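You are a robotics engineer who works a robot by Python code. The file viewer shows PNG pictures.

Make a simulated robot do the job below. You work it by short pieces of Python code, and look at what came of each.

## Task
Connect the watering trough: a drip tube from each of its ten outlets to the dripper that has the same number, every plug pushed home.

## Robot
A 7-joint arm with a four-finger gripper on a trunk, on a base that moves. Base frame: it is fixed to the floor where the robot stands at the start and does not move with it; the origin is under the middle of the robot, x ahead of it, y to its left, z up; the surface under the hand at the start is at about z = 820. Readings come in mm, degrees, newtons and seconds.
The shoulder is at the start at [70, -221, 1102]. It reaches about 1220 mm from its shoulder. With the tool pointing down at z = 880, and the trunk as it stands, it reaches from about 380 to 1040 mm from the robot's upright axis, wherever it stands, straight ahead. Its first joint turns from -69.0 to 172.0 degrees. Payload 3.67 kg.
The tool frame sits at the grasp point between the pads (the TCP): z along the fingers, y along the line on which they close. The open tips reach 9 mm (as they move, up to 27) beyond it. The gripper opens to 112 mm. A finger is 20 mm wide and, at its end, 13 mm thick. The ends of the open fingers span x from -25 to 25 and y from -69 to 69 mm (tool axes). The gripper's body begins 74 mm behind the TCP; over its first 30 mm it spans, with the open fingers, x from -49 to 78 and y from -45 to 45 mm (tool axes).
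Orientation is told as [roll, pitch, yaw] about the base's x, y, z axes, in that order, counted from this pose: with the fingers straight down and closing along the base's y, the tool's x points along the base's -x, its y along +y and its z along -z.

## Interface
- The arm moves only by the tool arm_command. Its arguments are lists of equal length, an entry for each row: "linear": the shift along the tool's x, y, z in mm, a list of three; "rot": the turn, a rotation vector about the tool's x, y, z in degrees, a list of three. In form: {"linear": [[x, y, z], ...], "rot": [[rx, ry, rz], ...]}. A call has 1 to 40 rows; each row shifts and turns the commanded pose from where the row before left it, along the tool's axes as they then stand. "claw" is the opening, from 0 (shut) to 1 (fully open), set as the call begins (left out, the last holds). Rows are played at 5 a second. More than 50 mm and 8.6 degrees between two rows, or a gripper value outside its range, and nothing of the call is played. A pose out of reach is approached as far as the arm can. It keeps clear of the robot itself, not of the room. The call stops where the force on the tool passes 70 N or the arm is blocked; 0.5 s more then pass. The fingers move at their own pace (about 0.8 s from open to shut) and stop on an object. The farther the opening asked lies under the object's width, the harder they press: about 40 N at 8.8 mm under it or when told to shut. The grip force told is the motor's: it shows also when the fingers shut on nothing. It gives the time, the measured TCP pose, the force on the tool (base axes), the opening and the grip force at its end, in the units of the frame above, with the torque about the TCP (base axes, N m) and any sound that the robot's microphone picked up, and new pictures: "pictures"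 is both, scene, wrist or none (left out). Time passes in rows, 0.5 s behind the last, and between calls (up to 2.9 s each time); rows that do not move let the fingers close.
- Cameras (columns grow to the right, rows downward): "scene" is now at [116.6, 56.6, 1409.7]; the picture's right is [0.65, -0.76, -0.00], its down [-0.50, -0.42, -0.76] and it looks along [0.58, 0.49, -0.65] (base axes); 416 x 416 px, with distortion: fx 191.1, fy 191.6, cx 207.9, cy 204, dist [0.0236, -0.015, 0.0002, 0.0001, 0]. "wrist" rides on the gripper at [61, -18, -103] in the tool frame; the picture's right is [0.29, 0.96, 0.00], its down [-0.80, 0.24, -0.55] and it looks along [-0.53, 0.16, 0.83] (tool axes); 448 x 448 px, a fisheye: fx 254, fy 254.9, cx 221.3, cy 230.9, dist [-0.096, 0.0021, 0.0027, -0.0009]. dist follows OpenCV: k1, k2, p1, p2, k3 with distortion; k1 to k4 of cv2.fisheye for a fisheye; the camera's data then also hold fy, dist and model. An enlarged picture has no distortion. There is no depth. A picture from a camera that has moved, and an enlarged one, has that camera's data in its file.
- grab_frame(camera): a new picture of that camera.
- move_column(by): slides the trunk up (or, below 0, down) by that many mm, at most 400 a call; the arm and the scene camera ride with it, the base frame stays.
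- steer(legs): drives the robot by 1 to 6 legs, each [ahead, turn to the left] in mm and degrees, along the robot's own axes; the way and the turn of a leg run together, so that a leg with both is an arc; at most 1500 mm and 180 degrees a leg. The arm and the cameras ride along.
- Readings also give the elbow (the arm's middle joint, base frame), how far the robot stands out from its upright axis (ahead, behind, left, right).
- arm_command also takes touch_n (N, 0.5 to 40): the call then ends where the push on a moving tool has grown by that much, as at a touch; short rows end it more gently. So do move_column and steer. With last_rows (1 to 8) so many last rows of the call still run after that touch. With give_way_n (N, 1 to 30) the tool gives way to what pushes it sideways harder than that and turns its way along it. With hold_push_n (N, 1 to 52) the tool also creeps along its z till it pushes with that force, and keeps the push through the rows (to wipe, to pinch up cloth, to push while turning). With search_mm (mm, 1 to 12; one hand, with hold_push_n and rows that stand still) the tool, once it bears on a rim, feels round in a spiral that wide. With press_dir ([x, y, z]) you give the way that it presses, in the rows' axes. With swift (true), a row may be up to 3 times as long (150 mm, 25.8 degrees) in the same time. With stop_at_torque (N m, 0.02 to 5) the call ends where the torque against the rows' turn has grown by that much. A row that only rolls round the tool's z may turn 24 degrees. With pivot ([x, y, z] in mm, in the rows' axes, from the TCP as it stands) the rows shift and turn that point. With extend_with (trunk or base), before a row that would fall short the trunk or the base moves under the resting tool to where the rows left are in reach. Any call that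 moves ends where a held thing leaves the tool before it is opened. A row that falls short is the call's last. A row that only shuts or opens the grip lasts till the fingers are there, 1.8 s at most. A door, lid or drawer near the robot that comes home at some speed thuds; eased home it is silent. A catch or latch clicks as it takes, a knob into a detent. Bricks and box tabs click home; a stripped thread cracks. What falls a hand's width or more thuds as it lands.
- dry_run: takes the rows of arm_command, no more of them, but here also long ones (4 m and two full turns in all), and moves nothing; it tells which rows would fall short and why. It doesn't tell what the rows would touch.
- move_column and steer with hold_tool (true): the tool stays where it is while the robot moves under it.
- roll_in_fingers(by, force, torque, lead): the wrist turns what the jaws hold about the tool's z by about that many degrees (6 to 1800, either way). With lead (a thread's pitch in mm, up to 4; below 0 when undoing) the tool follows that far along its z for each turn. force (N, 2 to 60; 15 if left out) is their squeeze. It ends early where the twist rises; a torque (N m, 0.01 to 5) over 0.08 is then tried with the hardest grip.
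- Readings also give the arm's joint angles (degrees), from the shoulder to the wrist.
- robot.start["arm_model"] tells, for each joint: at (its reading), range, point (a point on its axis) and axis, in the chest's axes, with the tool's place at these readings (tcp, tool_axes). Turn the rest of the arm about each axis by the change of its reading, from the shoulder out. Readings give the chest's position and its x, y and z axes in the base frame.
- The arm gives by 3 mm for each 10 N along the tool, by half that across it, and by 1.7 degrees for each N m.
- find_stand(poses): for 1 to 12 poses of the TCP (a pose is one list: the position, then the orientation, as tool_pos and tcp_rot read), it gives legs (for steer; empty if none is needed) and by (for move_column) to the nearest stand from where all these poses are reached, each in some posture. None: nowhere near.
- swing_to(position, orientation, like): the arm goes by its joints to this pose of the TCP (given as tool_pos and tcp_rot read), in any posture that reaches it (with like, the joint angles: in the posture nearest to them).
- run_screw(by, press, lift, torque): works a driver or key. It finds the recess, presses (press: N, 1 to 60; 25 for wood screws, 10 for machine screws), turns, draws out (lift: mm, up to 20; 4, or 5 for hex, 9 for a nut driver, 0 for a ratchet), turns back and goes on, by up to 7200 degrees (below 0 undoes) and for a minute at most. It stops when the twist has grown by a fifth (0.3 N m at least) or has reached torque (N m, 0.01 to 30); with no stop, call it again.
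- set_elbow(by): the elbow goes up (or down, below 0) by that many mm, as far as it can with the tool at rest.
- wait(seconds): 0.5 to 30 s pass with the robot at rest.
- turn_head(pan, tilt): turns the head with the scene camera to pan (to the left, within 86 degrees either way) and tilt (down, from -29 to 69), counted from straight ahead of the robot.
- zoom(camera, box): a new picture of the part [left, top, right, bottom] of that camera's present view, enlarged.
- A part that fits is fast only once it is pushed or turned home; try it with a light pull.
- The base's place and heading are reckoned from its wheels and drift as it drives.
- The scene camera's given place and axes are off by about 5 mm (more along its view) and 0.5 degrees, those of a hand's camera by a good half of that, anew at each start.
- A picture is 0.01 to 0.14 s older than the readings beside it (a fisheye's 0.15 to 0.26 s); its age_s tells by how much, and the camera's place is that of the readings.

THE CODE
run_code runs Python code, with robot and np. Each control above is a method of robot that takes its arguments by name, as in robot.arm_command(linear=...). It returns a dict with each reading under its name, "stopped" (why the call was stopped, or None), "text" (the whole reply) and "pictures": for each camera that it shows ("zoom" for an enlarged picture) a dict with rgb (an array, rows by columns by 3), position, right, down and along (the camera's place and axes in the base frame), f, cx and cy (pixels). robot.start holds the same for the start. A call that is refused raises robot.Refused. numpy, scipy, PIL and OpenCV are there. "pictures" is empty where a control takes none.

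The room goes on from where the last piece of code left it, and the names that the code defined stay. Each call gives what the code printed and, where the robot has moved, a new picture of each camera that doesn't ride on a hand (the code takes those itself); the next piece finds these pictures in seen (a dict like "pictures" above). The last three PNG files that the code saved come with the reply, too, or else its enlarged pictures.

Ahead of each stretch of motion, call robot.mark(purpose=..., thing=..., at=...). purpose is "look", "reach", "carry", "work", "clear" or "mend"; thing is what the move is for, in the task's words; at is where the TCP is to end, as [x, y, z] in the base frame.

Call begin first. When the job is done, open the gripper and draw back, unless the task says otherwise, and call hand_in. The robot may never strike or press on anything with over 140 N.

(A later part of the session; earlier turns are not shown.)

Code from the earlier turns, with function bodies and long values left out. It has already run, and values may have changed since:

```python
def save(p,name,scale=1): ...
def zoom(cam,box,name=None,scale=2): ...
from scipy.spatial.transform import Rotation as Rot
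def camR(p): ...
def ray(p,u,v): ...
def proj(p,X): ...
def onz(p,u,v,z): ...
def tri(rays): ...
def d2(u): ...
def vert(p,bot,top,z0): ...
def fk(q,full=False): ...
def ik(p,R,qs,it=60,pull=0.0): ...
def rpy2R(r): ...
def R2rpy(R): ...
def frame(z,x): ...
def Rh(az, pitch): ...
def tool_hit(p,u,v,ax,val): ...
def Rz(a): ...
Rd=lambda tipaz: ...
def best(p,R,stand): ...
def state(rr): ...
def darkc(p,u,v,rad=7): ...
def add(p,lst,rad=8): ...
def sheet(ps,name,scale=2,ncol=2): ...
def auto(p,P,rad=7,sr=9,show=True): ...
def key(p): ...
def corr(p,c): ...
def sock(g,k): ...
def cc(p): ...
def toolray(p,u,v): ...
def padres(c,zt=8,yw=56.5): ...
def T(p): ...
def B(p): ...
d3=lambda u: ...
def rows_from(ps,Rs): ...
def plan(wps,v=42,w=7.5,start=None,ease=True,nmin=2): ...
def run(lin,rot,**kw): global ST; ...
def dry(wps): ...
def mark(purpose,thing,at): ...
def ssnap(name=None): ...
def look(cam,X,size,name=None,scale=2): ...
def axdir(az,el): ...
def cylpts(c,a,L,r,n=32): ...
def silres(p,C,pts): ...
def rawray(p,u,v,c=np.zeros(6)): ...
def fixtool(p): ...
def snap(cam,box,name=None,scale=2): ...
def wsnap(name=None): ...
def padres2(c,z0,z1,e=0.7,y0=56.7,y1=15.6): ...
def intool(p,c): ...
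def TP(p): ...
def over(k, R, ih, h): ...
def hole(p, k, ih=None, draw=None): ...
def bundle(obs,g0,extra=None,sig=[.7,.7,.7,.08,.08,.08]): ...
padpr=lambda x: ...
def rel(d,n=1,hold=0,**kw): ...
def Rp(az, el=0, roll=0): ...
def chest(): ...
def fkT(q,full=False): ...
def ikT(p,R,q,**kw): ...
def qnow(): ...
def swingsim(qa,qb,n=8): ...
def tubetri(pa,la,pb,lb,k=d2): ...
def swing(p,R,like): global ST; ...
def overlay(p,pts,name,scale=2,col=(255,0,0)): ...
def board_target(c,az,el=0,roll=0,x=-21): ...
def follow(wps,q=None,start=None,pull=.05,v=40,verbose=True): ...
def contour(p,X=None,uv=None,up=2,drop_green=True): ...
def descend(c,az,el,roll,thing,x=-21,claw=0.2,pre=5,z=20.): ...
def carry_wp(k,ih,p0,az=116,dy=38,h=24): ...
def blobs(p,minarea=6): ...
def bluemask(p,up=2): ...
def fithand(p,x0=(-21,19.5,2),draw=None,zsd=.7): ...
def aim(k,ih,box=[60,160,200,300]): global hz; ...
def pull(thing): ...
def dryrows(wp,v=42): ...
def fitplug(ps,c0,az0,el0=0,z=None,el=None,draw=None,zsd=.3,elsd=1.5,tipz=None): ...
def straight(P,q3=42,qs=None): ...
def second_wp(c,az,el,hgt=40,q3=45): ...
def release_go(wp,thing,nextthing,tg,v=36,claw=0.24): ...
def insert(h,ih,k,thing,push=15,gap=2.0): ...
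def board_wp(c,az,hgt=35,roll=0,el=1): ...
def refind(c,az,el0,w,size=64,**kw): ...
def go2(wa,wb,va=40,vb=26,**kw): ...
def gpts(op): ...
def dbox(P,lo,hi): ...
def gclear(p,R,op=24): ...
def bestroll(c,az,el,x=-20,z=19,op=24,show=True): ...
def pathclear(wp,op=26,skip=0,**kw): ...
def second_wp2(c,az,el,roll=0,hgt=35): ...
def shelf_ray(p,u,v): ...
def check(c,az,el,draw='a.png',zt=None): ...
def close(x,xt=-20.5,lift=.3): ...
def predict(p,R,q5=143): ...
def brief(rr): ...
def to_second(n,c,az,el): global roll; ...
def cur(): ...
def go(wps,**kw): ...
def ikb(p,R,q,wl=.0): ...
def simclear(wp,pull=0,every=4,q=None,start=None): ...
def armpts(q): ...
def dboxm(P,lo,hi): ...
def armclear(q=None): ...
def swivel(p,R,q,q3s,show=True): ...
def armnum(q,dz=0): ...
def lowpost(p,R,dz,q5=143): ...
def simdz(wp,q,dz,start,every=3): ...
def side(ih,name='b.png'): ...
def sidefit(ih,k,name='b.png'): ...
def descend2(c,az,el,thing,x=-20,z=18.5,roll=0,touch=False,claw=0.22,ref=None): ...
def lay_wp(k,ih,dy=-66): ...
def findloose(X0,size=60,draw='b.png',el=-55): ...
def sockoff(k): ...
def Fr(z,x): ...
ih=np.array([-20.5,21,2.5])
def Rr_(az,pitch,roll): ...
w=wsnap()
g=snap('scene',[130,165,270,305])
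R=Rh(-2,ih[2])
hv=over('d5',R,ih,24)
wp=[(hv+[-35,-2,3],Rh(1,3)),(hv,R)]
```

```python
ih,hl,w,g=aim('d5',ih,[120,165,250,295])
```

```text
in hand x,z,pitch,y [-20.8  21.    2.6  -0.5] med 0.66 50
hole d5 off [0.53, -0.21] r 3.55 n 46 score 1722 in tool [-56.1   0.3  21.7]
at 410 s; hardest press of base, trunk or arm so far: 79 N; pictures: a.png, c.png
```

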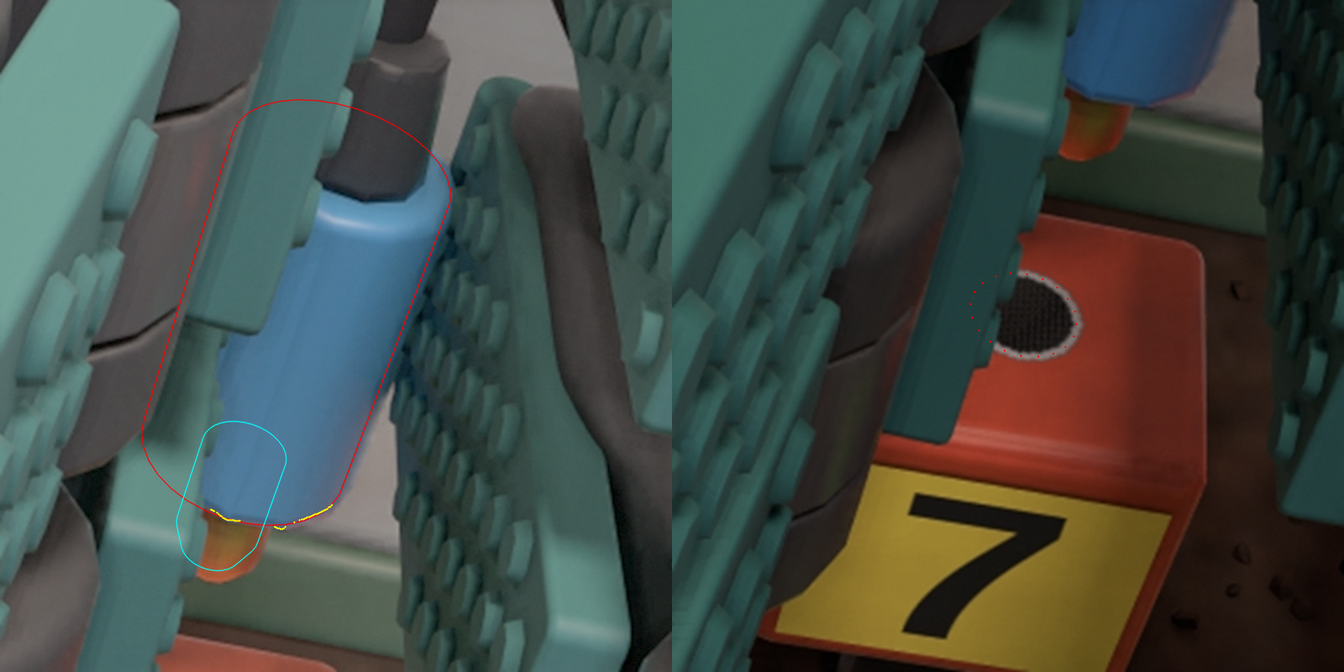

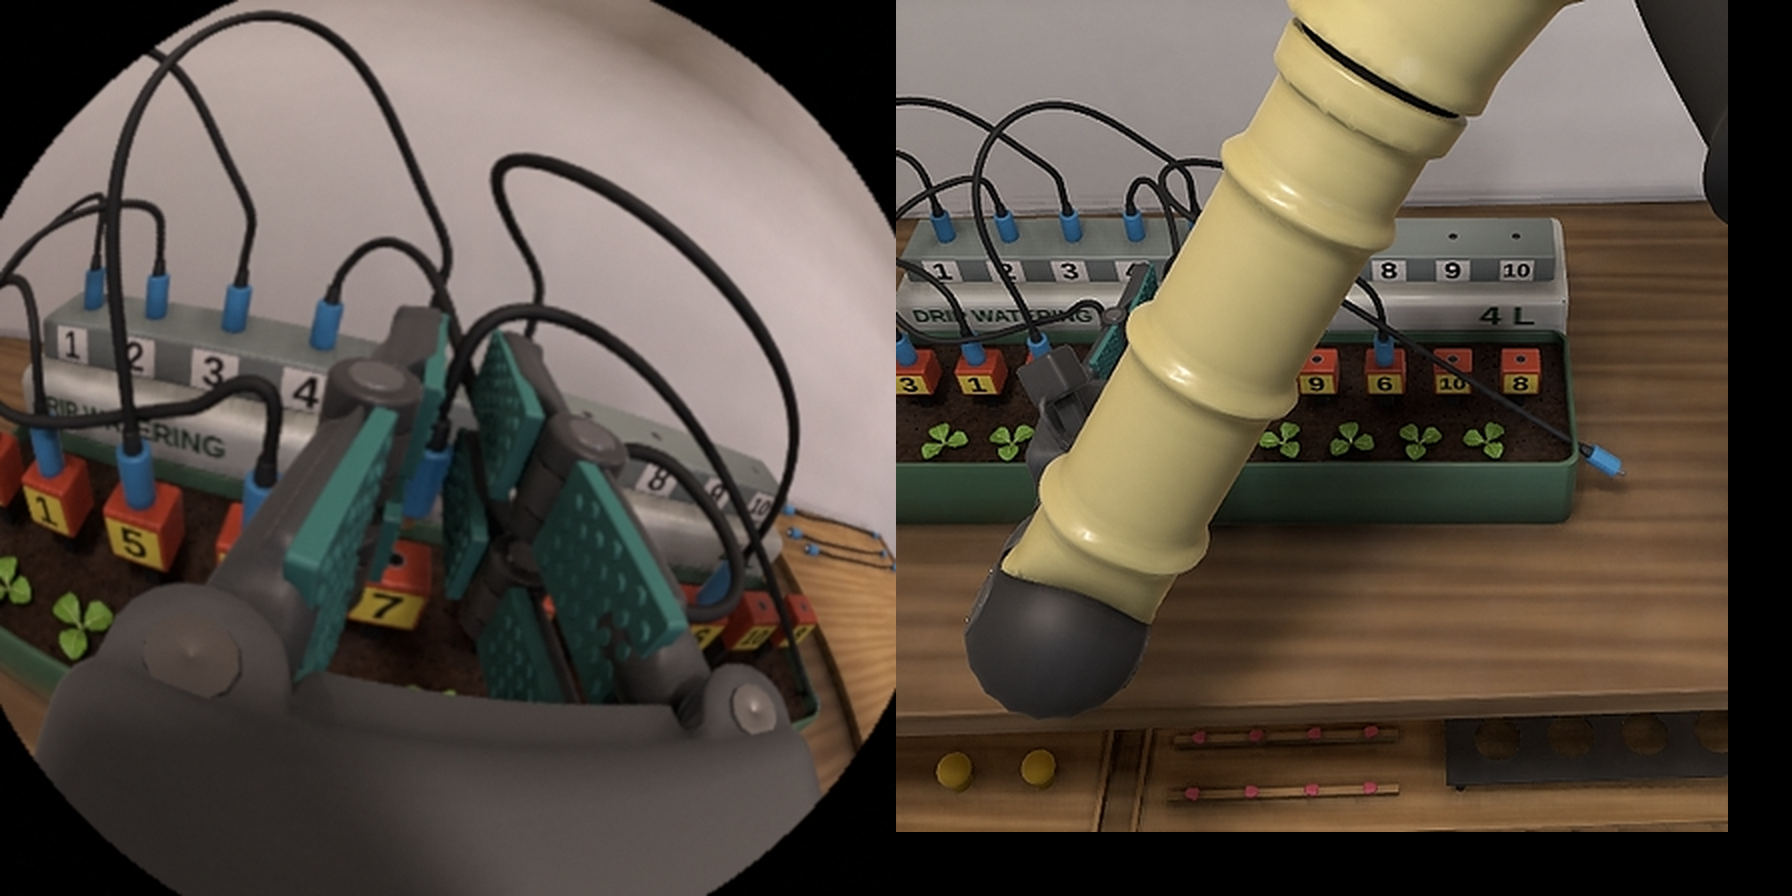

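```python
ih=np.array([-21.2,21.5,2.2,-.4]);print(insert(hl+[0,.5,0],ih,'d5','drip tube 7 plug into dripper 7'));armclear()
```

```text
move [-13.4   0.8  -0.6]
t=413.5 pos=[578.4 868.2 958.6] F=[-2.6  1.   1.7] w=12.8 q=[106, -3, 40, 115, 27, 110, 149] stop=stopped in row 17: the force on the tool changed by as much as
    ['heard: snap', 'stops so far: 2']
shoulder over socket [-1.3 -1.4  0.3]
t=414.6 pos=[578.4 868.2 958.7] F=[-1.3  1.   0.3] w=12.8 q=[106, -3, 40, 115, 27, 110, 149] stop=stopped in row 3: the force on the tool changed by as much as 
    ['stops so far: 2']
True
elbow [ 497.  621. 1351.] wrist [357. 876. 967.] axis to manifold,drippers,bench,shelf [302. 226. 137. 176.]
at 415 s; hardest press of base, trunk or arm so far: 79 N; pictures: scene
```

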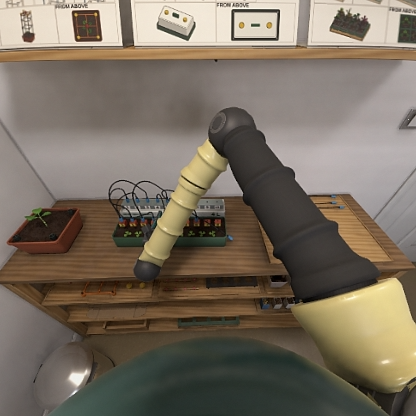

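```python
g=look('scene',np.array([540,575,885.]),22);uv=max(blobs(g,60),key=lambda b:b[1])[0];X=T(onz(cc(g),*uv,880));print(X)
for e0 in (-10,-35): r_=fitplug([g],X,255,e0,draw='a.png',el=e0,elsd=10,z=880,zsd=8)
w=wsnap();g2=snap('scene',[150,180,250,280]);sheet([w,g2],'b.png')
```

```text
[545.4 586.2 880. ]
plug [550.1 586.3 874.9] az,el [262.  -42.5] off [-0.  -0.1  0.9] med [0.11]
plug [549.7 586.4 875.4] az,el [262.7 -43. ] off [-0.  -0.1  0.9] med [0.11]
at 415 s; hardest press of base, trunk or arm so far: 79 N; pictures: a.png, b.png
```

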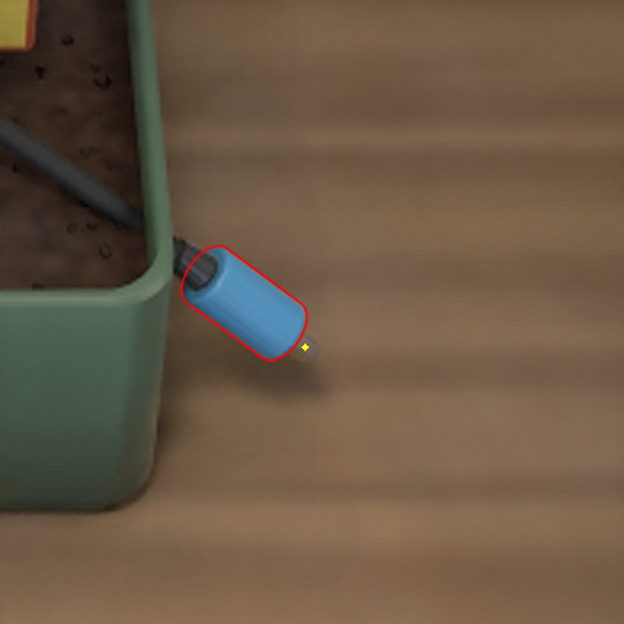

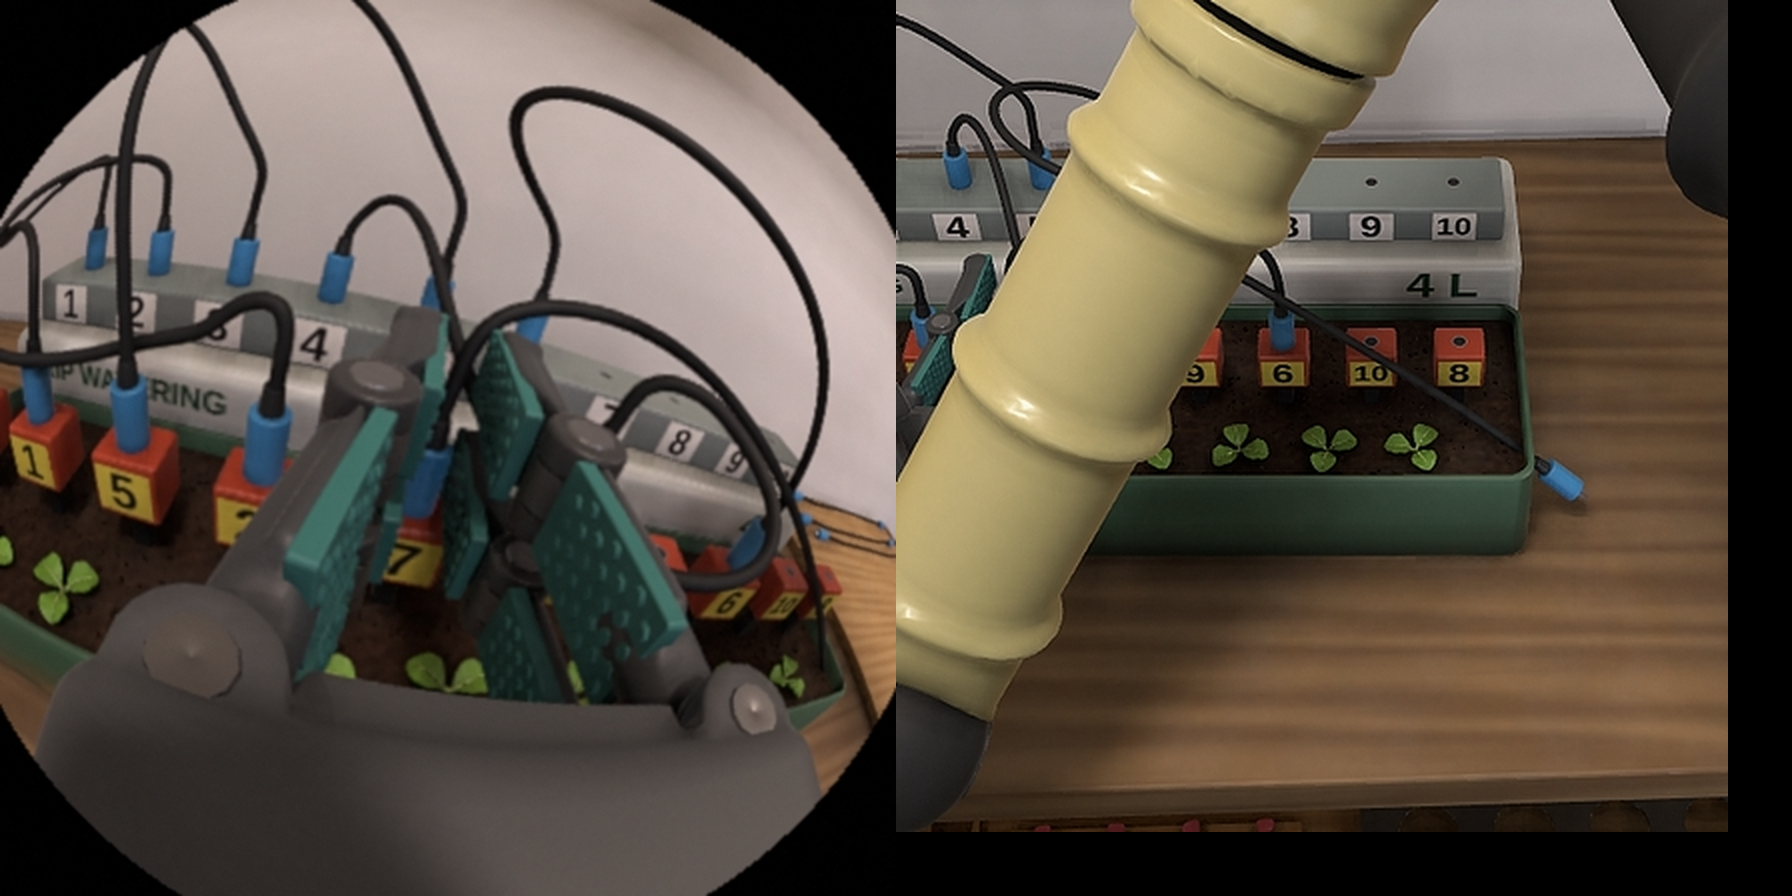

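```python
c=np.array([549,586,875.]);az=262;el=-40
p0,Rr=cur();R=Rp(az,-50,0);tg=c-R@np.array([-19,0,21.]);hv=tg-R[:,2]*42
wp=[(p0-Rr[:,2]*35+[0,0,2],Rr),(p0+[-75,-15,25],Rh(10,14)),((500,770,1005),Rh(42,34)),((515,610,975),Rh(72,40)),(hv,R)]
dryrows(wp);pathclear(wp,skip=3);q=simclear(wp,every=4);print(hv)
```

```text
17 every row is in reach
path clearance bench,trough,drippers [74.9 35.7 10.8] [40 36  0] 41
[106, -4, 40, 116, 27, 111, 150] 0 elbow [ 495.  627. 1351.] wrist [346. 877. 968.] axis to manifold,drippers,bench,shelf [310. 235. 138. 177.]
[111, -2, 42, 127, 27, 106, 150] 0 elbow [ 487.  609. 1395.] wrist [ 292.  836. 1018.] axis to manifold,drippers,bench,shelf [367. 299. 188. 157.]
[118, 5, 39, 135, 20, 89, 146] 0 elbow [ 478.  545. 1454.] wrist [ 304.  771. 1066.] axis to manifold,drippers,bench,shelf [387. 315. 236. 139.]
[125, 13, 34, 139, 10, 69, 141] 0 elbow [ 458.  459. 1505.] wrist [ 334.  700. 1106.] axis to manifold,drippers,bench,shelf [380. 310. 276. 154.]
[131, 24, 26, 141, -4, 47, 136] 0 elbow [ 429.  356. 1528.] wrist [ 374.  623. 1131.] axis to manifold,drippers,bench,shelf [355. 294. 301. 180.]
[135, 40, 17, 138, -24, 23, 129] 0 elbow [ 382.  208. 1495.] wrist [ 423.  515. 1127.] axis to manifold,drippers,bench,shelf [327. 279. 297. 225.]
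[134, 60, 18, 130, -37, -6, 119] 0 elbow [ 317.   75. 1395.] wrist [ 483.  420. 1103.] axis to manifold,drippers,bench,shelf [315. 286. 273. 303.]
[126, 67, 26, 124, -37, -18, 110] 0 elbow [ 300.   42. 1332.] wrist [ 520.  382. 1072.] axis to manifold,drippers,bench,shelf [304. 287. 242. 341.]
[544.  550.3 930.1]
at 415 s; hardest press of base, trunk or arm so far: 79 N; pictures: scene
```

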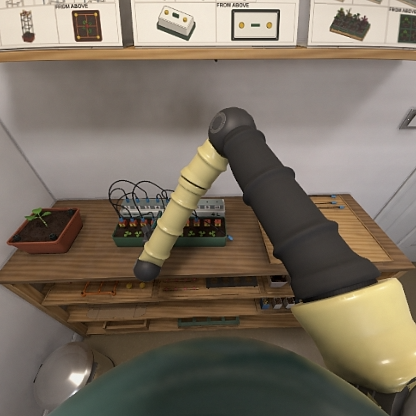

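```python
release_go(wp,'drip tube 7 plug in dripper 7','drip tube 7, outlet plug',tg,v=38);armclear()
```

```text
t=415.4 pos=[580.5 869.  958.1] F=[0.2 0.4 0.7] w=26.5 q=[106, -3, 40, 115, 27, 110, 149] stop=
    ['mean force: [-0.51, 0.23, 0.13]', 'stops so far: 2']
t=419.9 pos=[542.3 550.  931.8] F=[-0.2  0.  -0.4] w=26.5 q=[127, 67, 25, 124, -36, -18, 109] stop=
    ['stops so far: 2']
elbow [ 301.   42. 1336.] wrist [ 521.  381. 1075.] axis to manifold,drippers,bench,shelf [306. 289. 245. 338.]
at 420 s; hardest press of base, trunk or arm so far: 79 N; pictures: scene
```

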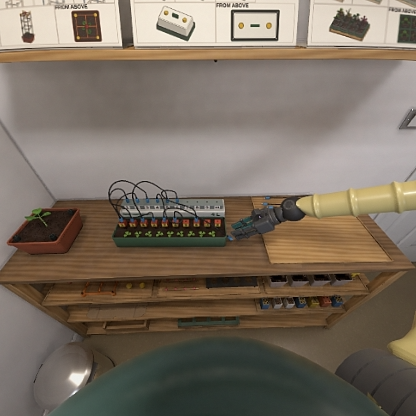

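```python
w=wsnap();g2=snap('scene',[150,180,250,280]);sheet([w,g2],'b.png');c,az,el=refind(c,az,el,w)
```

```text
plug [558.9 583.2 865.1] az,el [259.6 -44.7] off [ 0.  -0.   0.1] med [0.25]
in tool [-28.6  11.   68.8] tcp [543.7 550.7 931.4]
at 420 s; hardest press of base, trunk or arm so far: 79 N; pictures: b.png, a.png
```

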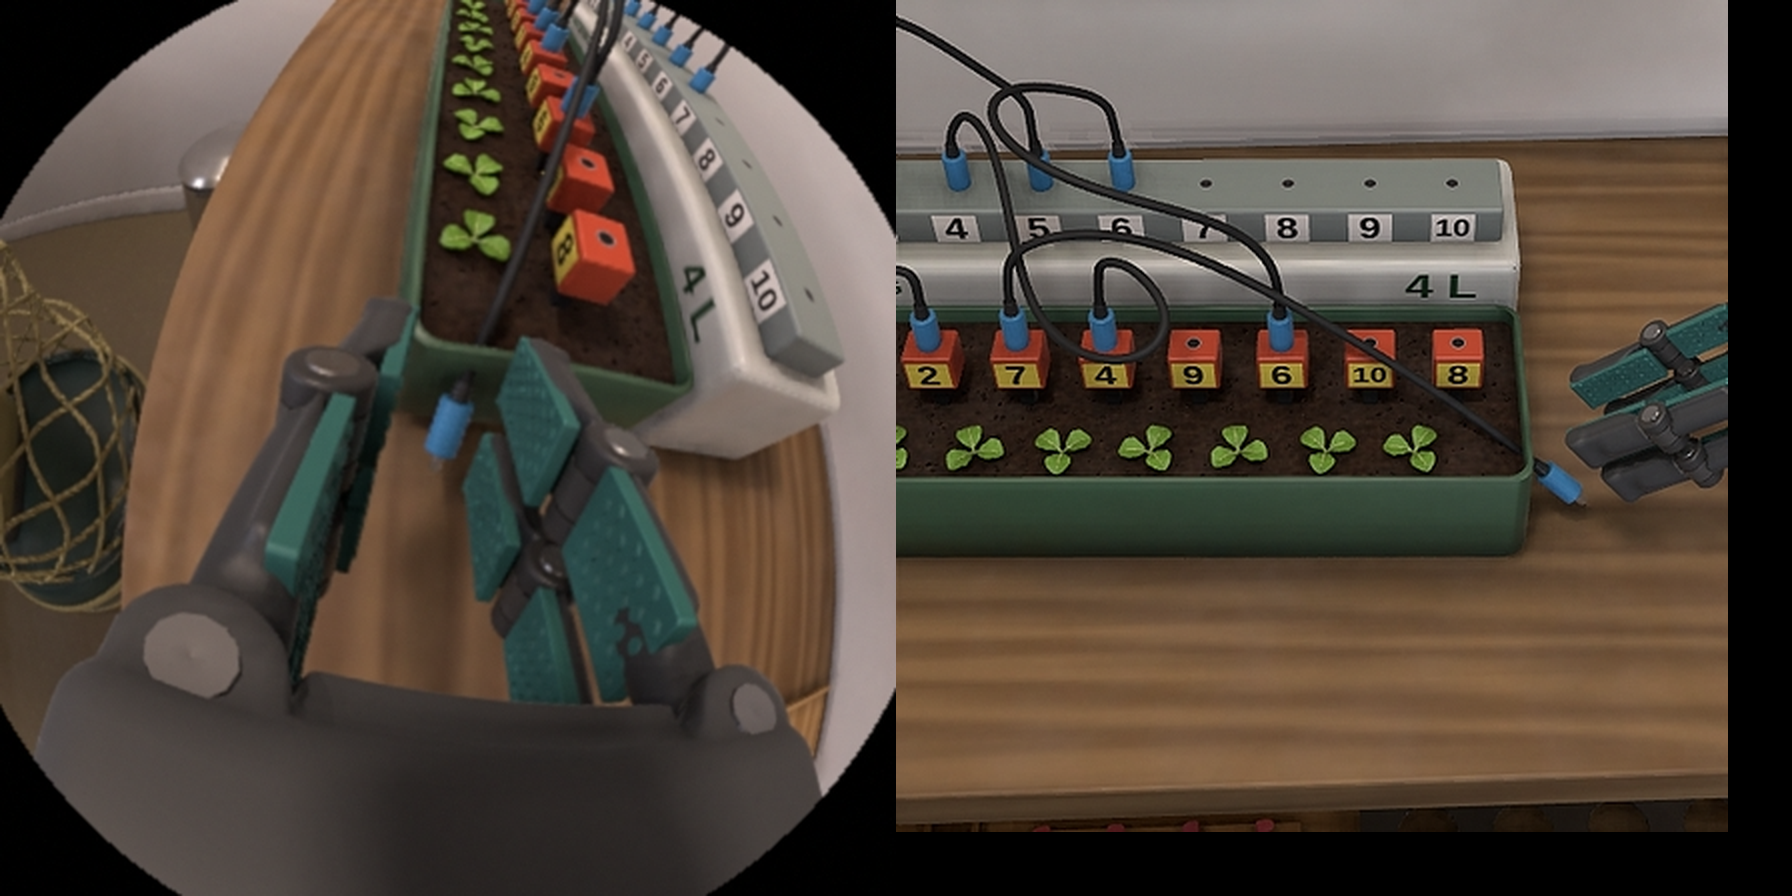

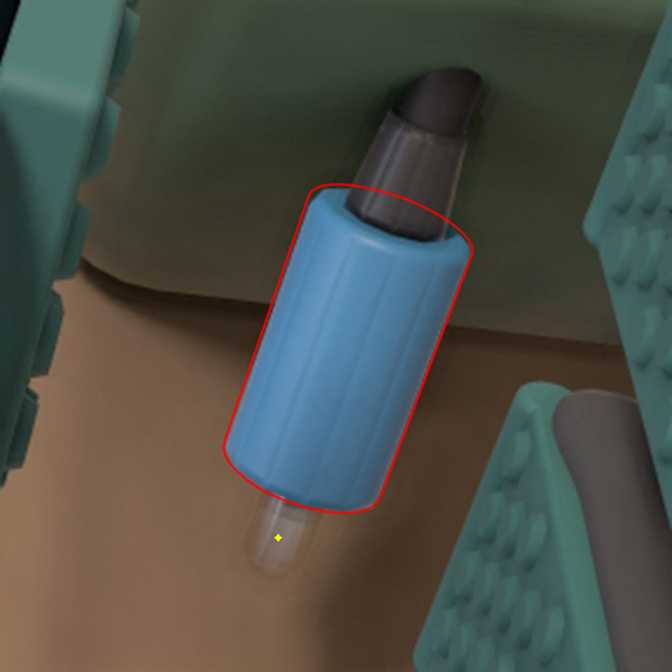

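```python
tp,tR=TP(w);R=Rh(az-180,12);tg=c-R@np.array([-17,0,22.]);print(tg,gclear(tg,R,24))
wp=[(tg-R[:,2]*26+[0,0,8],Rh(az-180,17)),(tg-R[:,2]*3,R)]
pathclear(wp,op=26);dryrows(wp);q=simclear(wp,every=3)
mark('reach','drip tube 7, outlet plug',tg)
lin,rot=rows_from(*plan(wp,v=16,w=6,start=(tp,tR)));run(lin,rot,claw=.22)
```

```text
[555.7 565.5 886.3] [37.1  1.7 28. ]
path clearance bench,trough,drippers [37.7  4.9 30.9] [12 12 12] 13
7 every row is in reach
[125, 69, 27, 124, -35, -18, 107] 0 elbow [ 293.   33. 1320.] wrist [ 519.  376. 1068.] axis to manifold,drippers,bench,shelf [309. 291. 238. 353.]
[105, 77, 46, 121, -19, -20, 85] 0 elbow [ 260.    6. 1245.] wrist [ 514.  347. 1019.] axis to manifold,drippers,bench,shelf [319. 298. 189. 421.]
[83, 78, 63, 117, 7, -25, 55] 0 elbow [ 256.    4. 1200.] wrist [513. 332. 959.] axis to manifold,drippers,bench,shelf [323. 299. 129. 461.]
[76, 75, 69, 116, 17, -26, 45] 0 elbow [ 272.   15. 1179.] wrist [516. 349. 933.] axis to manifold,drippers,bench,shelf [307. 279. 103. 466.]
t=422.4 pos=[554.5 563.5 887.6] F=[ 0.2 -0.5 -0.1] w=24.3 q=[81, 75, 63, 116, 20, -26, 43] stop=
    ['stops so far: 2']
at 422 s; hardest press of base, trunk or arm so far: 79 N; pictures: scene
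```

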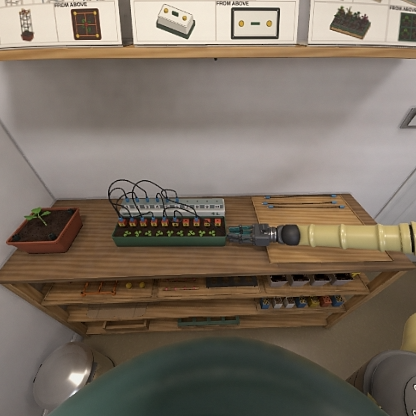

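```python
x=check(c,az,el);w=wsnap();g=look('scene',c,30);sheet([w,g],'b.png')
```

```text
plug [558.  579.3 861.2] az,el [258.5 -35.9] off [ 0.   0.  -0.1] med [0.4]
in tool [-21.7   0.6  23.3] pitch -41.8 yaw -1.2 tcp [554.  561.6 887.3]
at 422 s; hardest press of base, trunk or arm so far: 79 N; pictures: a.png, b.png
```

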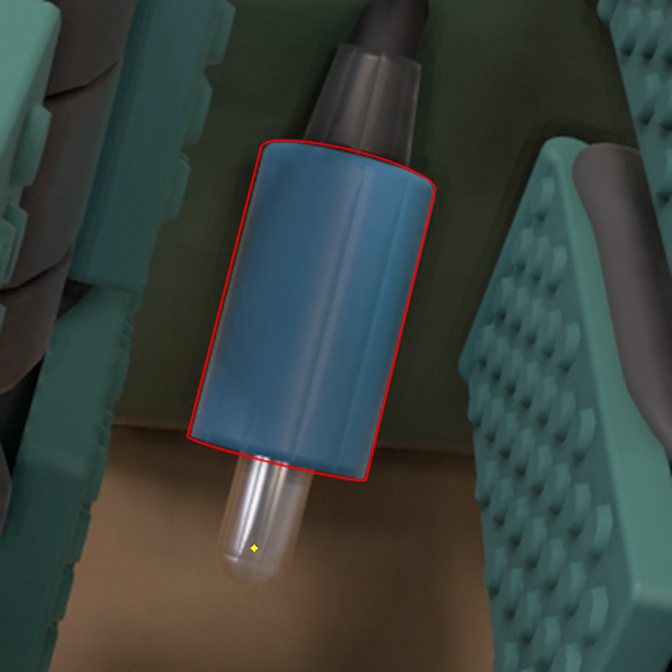

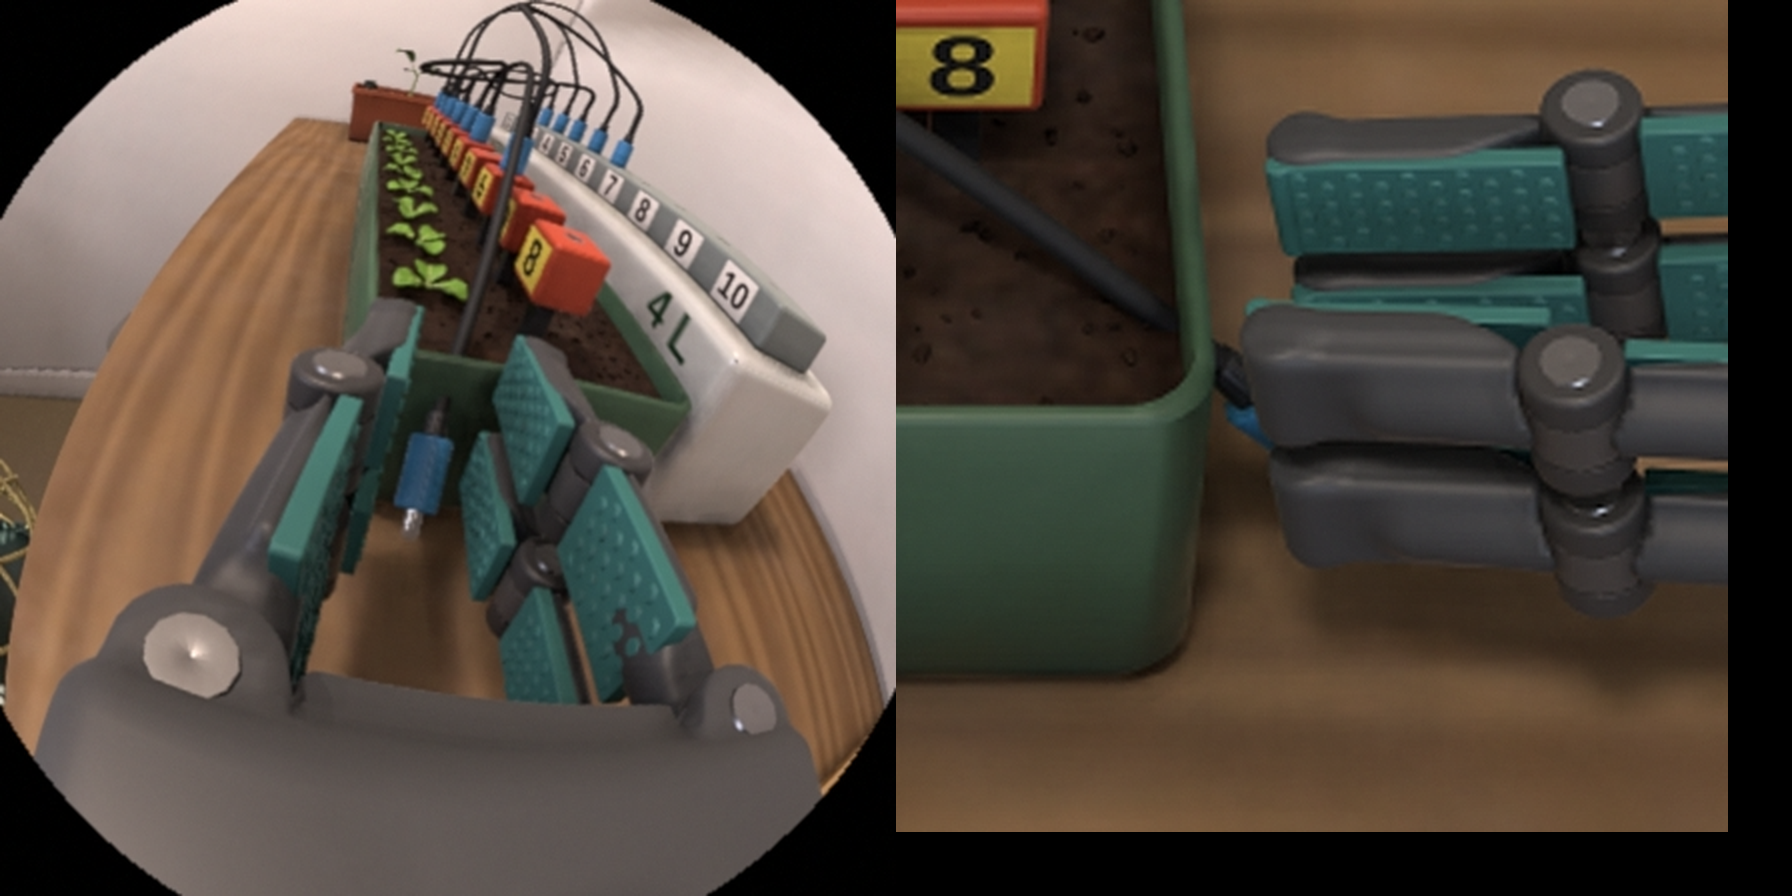

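```python
run([[-3.5,.5,3]],[[0,0,0]]);run([[0,0,0]]*2,[[0,0,0]]*2,claw=0.0)
p0,Rr=cur();off_=np.array([-18.2,0,20.5])
R1_=Rh(72,12);R2_=Rh(63,12)
wp=[(p0+[-8,2,12],Rr),(np.array([508,588,875])-R1_@off_,R1_)]
pathclear(wp,op=13)
mark('mend','drip tube 7 outlet plug, away from the trough wall',np.array([482,640,836])-R2_@off_)
go(wp,v=14,touch_n=4)
```

```text
t=423.1 pos=[556.  564.5 882.5] F=[ 0.2 -0.6  0.2] w=24.3 q=[81, 74, 63, 116, 20, -26, 42] stop=
    ['stops so far: 2']
t=423.8 pos=[555.5 565.5 883. ] F=[-0.4  0.1 -0.1] w=13.1 q=[81, 74, 63, 116, 20, -26, 42] stop=
    ['mean force: [0.09, -0.01, 0.01]', 'stops so far: 2']
path clearance bench,trough,drippers [33.8  1.8 27.8] [0 0 1] 8
t=425.5 pos=[540.3 566.9 896.4] F=[ 1.9 -2.7  0.1] w=12.9 q=[81, 76, 64, 119, 22, -23, 40] stop=stopped in row 3: the force on the tool changed by as much as 
    ['stops so far: 2']
at 426 s; hardest press of base, trunk or arm so far: 79 N; pictures: scene
```

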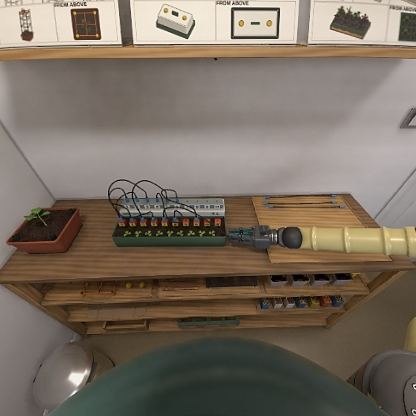

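```python
w=wsnap();g2=snap('scene',[150,180,260,290]);sheet([w,g2],'b.png')
```

```text
at 426 s; hardest press of base, trunk or arm so far: 79 N; pictures: b.png
```

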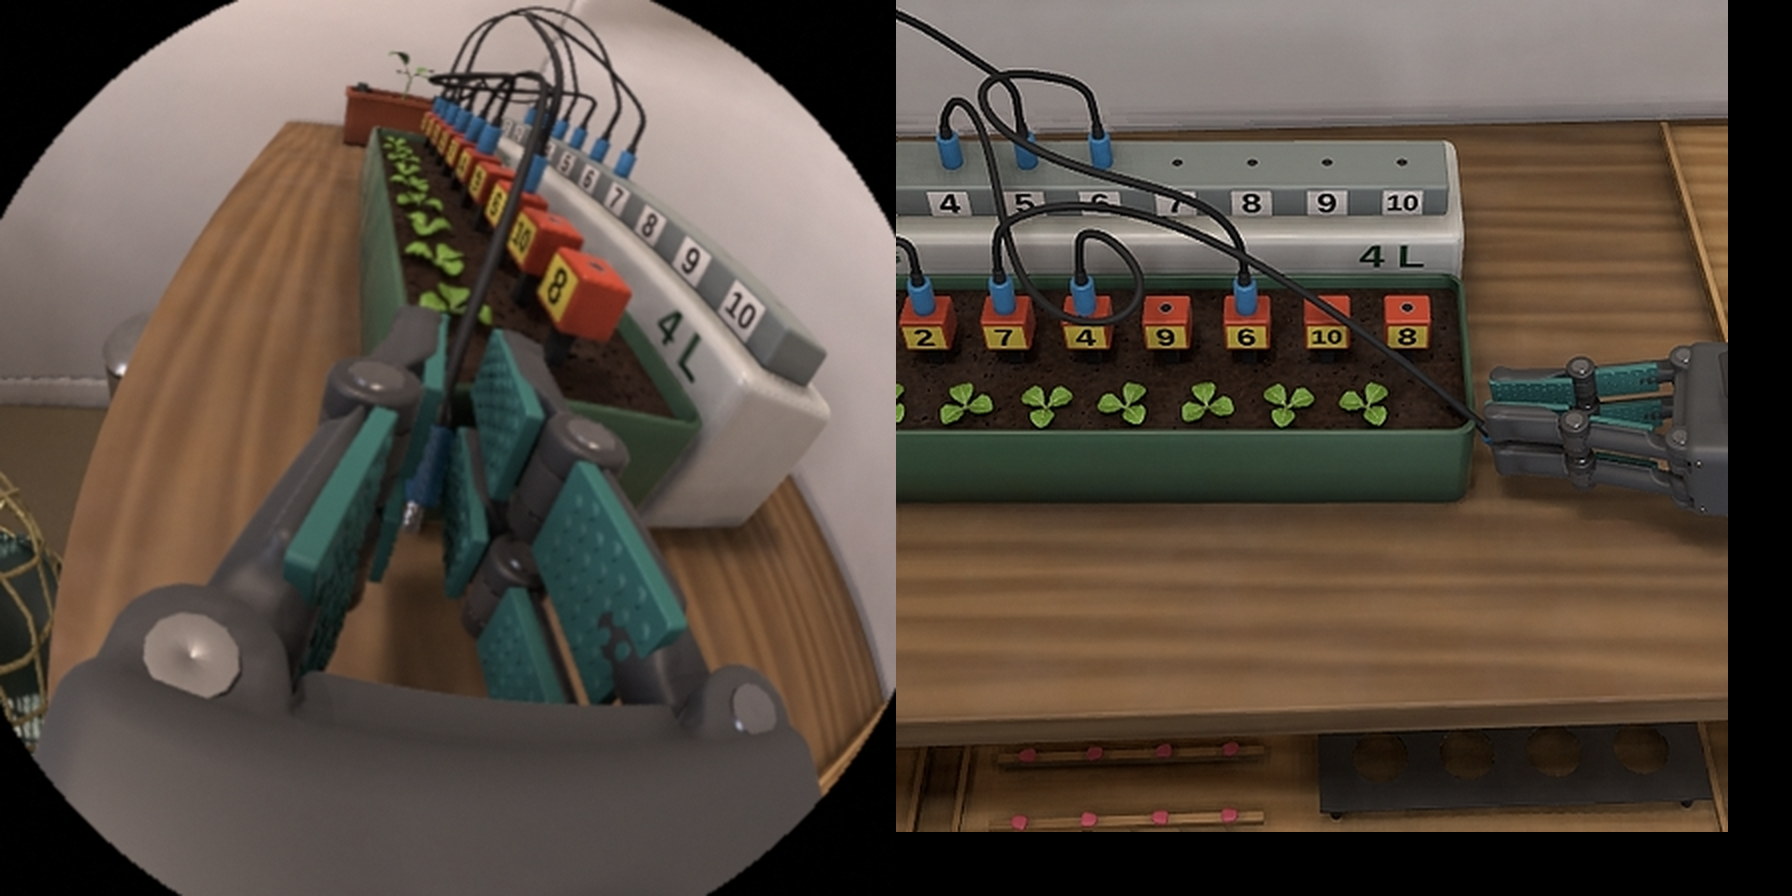

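```python
p0,Rr=cur()
wp=[(p0+[-8,-3,4],Rr),(np.array([505,585,875])-R1_@off_,R1_),(np.array([486,622,853])-R2_@off_,R2_),(np.array([482,640,839])-R2_@off_,R2_)]
pathclear(wp,op=13);dryrows(wp);go(wp,v=16);rel(cur()[1].T@np.array([0,0,-7.]),4,touch_n=2.5)
```

```text
path clearance bench,trough,drippers [11.8  6.4 33.4] [11  0  0] 12
6 every row is in reach
t=427.6 pos=[472.5 626.2 860.9] F=[-0.5 -0.2 -0.8] w=12.9 q=[55, 74, 81, 130, 104, -18, -46] stop=
    ['stops so far: 2']
t=428.9 pos=[474.7 626.5 857.7] F=[0.5 1.1 2.5] w=12.9 q=[55, 73, 81, 130, 103, -18, -46] stop=stopped in row 4: the force on the tool changed by as much as 
    ['stops so far: 2']
at 429 s; hardest press of base, trunk or arm so far: 79 N; pictures: scene
```

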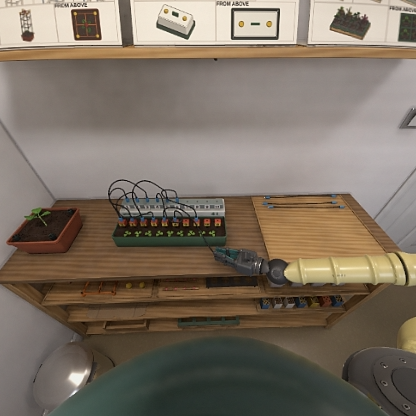

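```python
w=wsnap();g2=snap('scene',[150,180,260,290]);sheet([w,g2],'b.png');print(TP(w)[0]+TP(w)[1]@off_)
```

```text
[483.1 641.6 836.6]
at 429 s; hardest press of base, trunk or arm so far: 79 N; pictures: b.png
```

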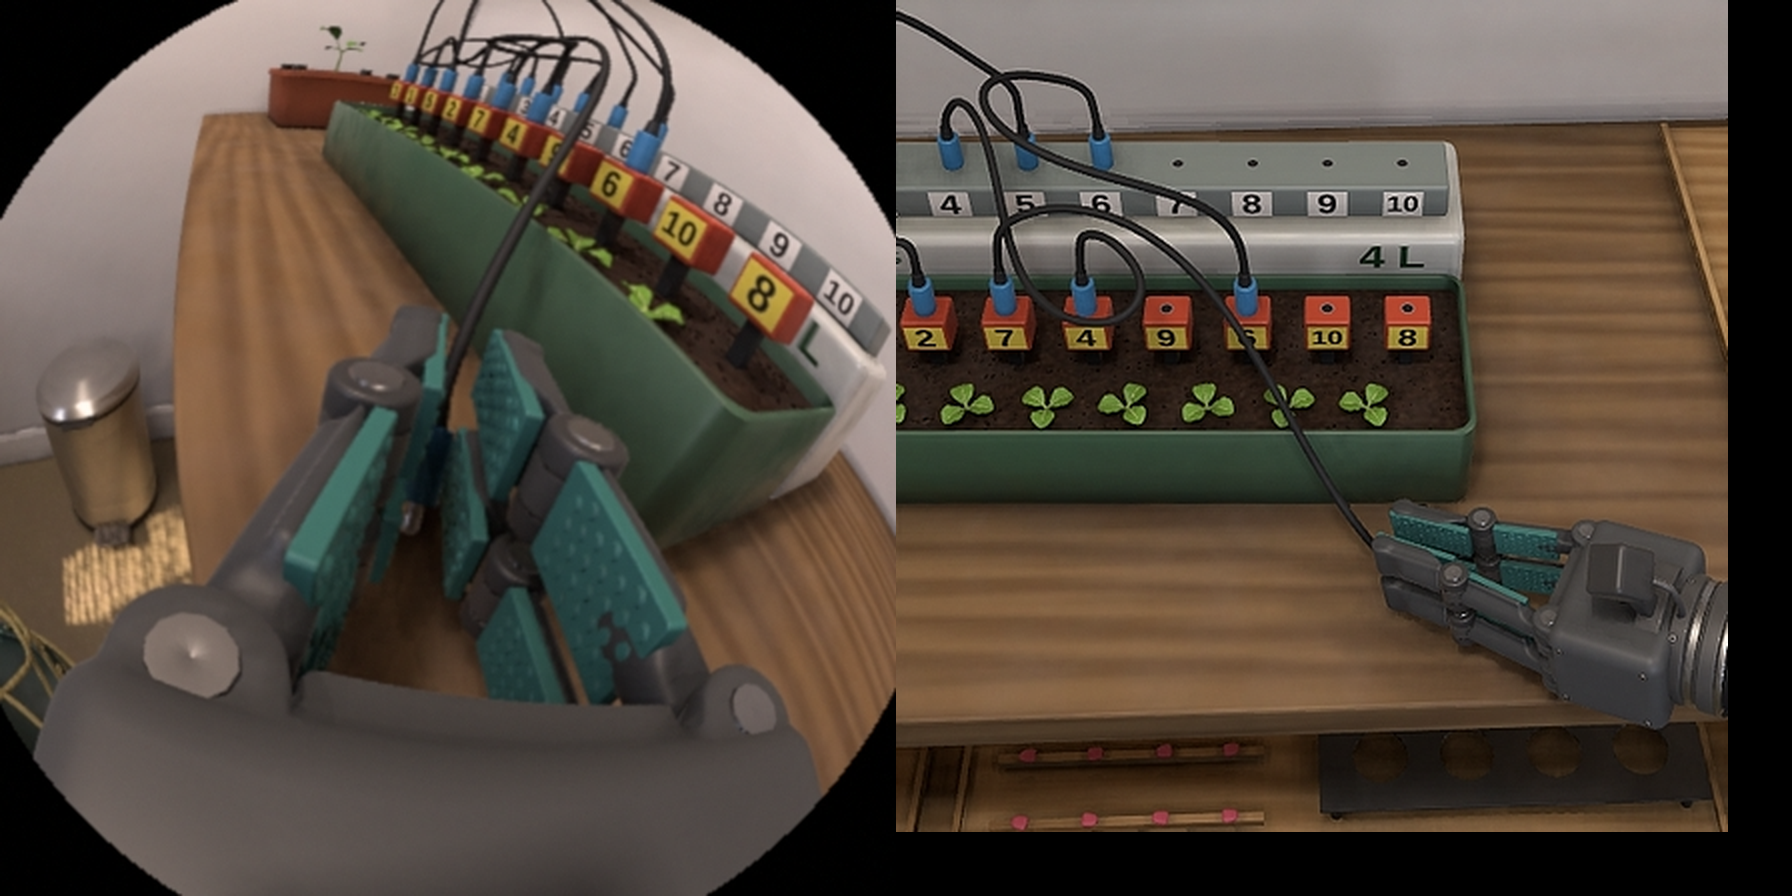

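```python
c=np.array([483,641.5,835.5]);az=243;el=-47
R=Rp(az,el);tg=c-R@np.array([-20.5,0,21.]);print(gclear(tg,R,27))
mark('mend','drip tube 7 outlet plug, grip it square',tg);run([[0,0,0]],[[0,0,0]],claw=.25)
p0,Rr=cur();Rm_=Rh(63,28);wp=[(c-Rm_@np.array([-20,0,22.]),Rm_),(tg,R)];dryrows(wp);go(wp,v=14,w=6);armclear()
```

```text
[ 9.5 18.5 63.5]
t=429.5 pos=[472.9 626.1 857.5] F=[ 0.9 -0.1 -0.2] w=27.7 q=[55, 73, 81, 130, 102, -18, -46] stop=
    ['mean force: [-0.05, 0.07, 0.11]', 'stops so far: 2']
7 every row is in reach
t=432.1 pos=[483.6 639.1 864.2] F=[ 0.2 -0.2  1. ] w=27.7 q=[117, 48, 22, 135, 164, -25, -72] stop=
    ['stops so far: 2']
elbow [ 420.  166. 1367.] wrist [ 411.  494. 1015.] axis to manifold,drippers,bench,shelf [299. 233. 185. 226.]
at 432 s; hardest press of base, trunk or arm so far: 79 N; pictures: scene
```

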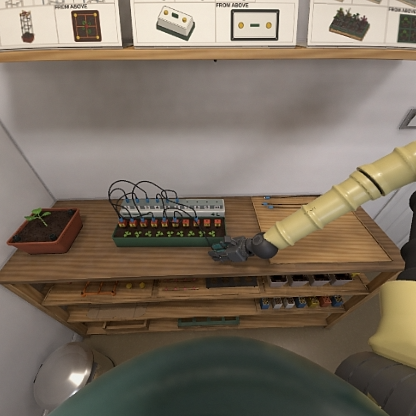

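```python
w=wsnap('b.png');x=check(c,az,el)
```

```text
plug [485.  640.8 834.8] az,el [226. -39.] off [0.  0.  0.1] med [0.4]
in tool [-21.    0.2  21.6] pitch -6.7 yaw -13.4 tcp [484.1 639.6 864.9]
at 432 s; hardest press of base, trunk or arm so far: 79 N; pictures: b.png, a.png
```

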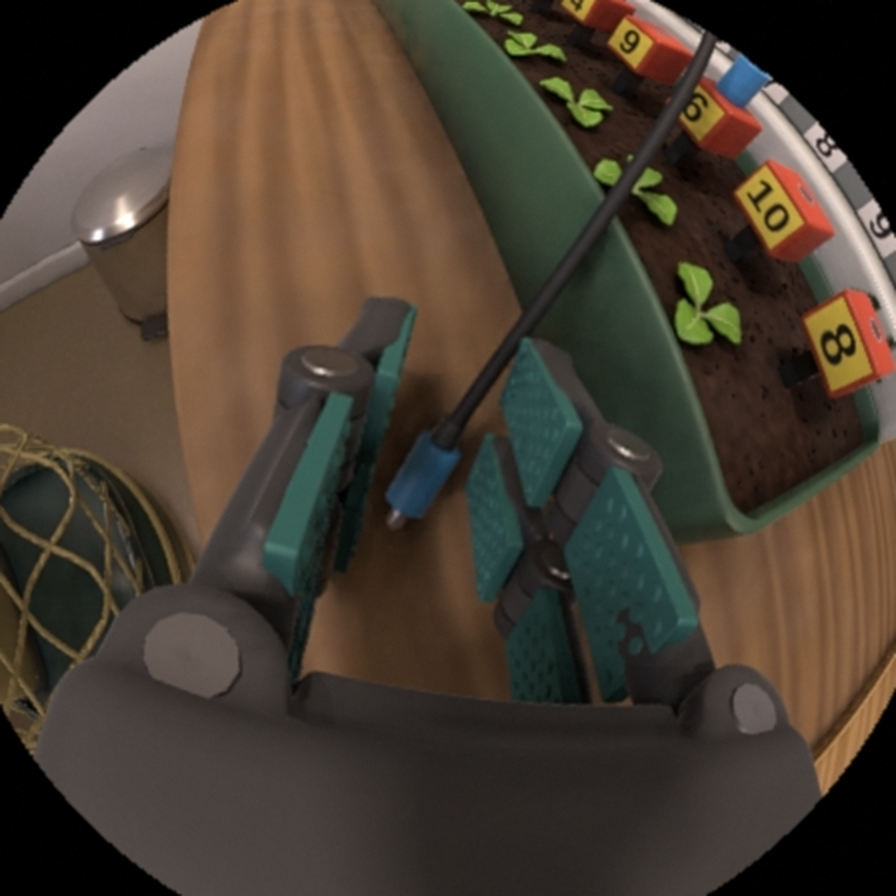

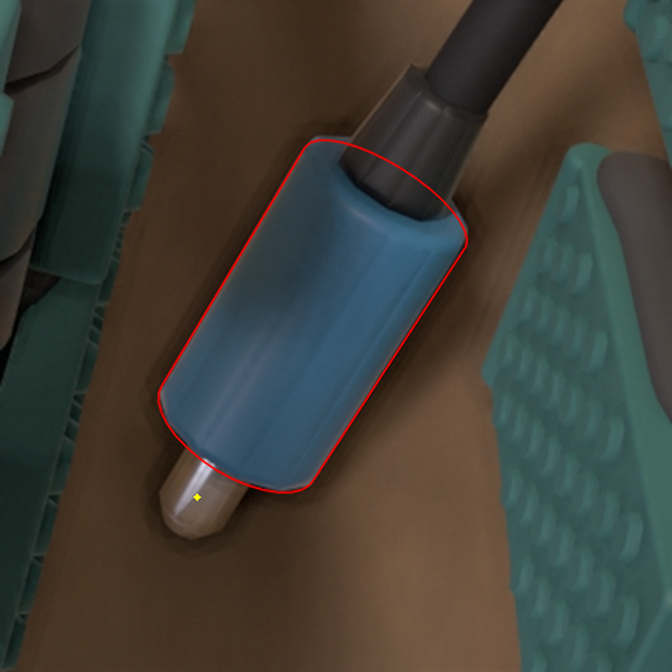

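```python
c=np.array([485,640.8,834.8]);az=226;el=-38.5
for ro in (0,-10,-15):
    R=Rp(az+2,el+1,ro);tg=c-R@np.array([-20.5,0,19.]);print(ro,gclear(tg,R,25),np.degrees(Rot.from_matrix(cur()[1].T@R).as_rotvec()));dryrows([(tg,R)]);q=simclear([(tg,R)],every=9)
```

```text
0 [ 7.1  9.8 54.8] [-10.3  -9.7  11.3]
5 every row is in reach
[118, 46, 21, 135, 164, -26, -70] 0 elbow [ 427.  180. 1378.] wrist [ 408.  499. 1017.] axis to manifold,drippers,bench,shelf [300. 234. 187. 214.]
[126, 18, 9, 137, 164, -38, -35] 0 elbow [ 462.  399. 1493.] wrist [ 398.  544. 1038.] axis to manifold,drippers,bench,shelf [302. 232. 208. 146.]
-10 [ 3.7  9.3 54.3] [-0.3 -8.6 12.1]
5 every row is in reach
[118, 46, 21, 135, 164, -25, -70] 0 elbow [ 425.  176. 1376.] wrist [ 413.  497. 1018.] axis to manifold,drippers,bench,shelf [297. 231. 188. 216.]
[124, 35, 15, 134, 164, -22, -48] 0 elbow [ 447.  263. 1443.] wrist [ 430.  518. 1035.] axis to manifold,drippers,bench,shelf [279. 216. 205. 167.]
-15 [ 2.1  9.3 54.3] [ 4.7 -8.1 12.5]
5 every row is in reach
[118, 47, 21, 135, 164, -24, -70] 0 elbow [ 423.  172. 1373.] wrist [ 414.  495. 1017.] axis to manifold,drippers,bench,shelf [296. 231. 187. 220.]
[122, 40, 18, 132, 163, -15, -52] 0 elbow [ 436.  221. 1420.] wrist [ 447.  506. 1032.] axis to manifold,drippers,bench,shelf [267. 208. 202. 184.]
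at 432 s; hardest press of base, trunk or arm so far: 79 N; pictures: scene
```

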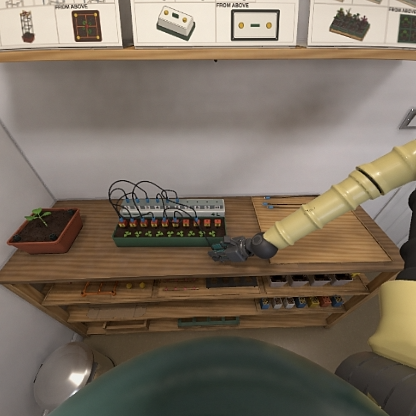

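```python
R=Rp(az+2,el+1,-8);tg=c-R@np.array([-20.5,0,19.]);go([(tg,R)],v=10,w=5,claw=.22);armclear()
```

```text
t=433.8 pos=[490.5 643.9 863.2] F=[ 0.2 -0.7  0.1] w=24.9 q=[125, 32, 14, 134, 164, -26, -46] stop=
    ['stops so far: 2']
elbow [ 449.  288. 1455.] wrist [ 423.  525. 1037.] axis to manifold,drippers,bench,shelf [284. 219. 207. 162.]
at 434 s; hardest press of base, trunk or arm so far: 79 N; pictures: scene
```

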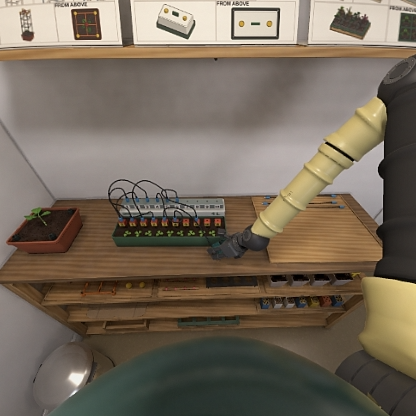

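```python
x=check(c,az,el)
```

```text
plug [484.3 639.  826.5] az,el [220.8 -34. ] off [-0.  0.  0.] med [0.55]
in tool [-28.    0.7  23.5] pitch -2.7 yaw -6.2 tcp [491.3 643.2 862.1]
at 434 s; hardest press of base, trunk or arm so far: 79 N; pictures: a.png
```

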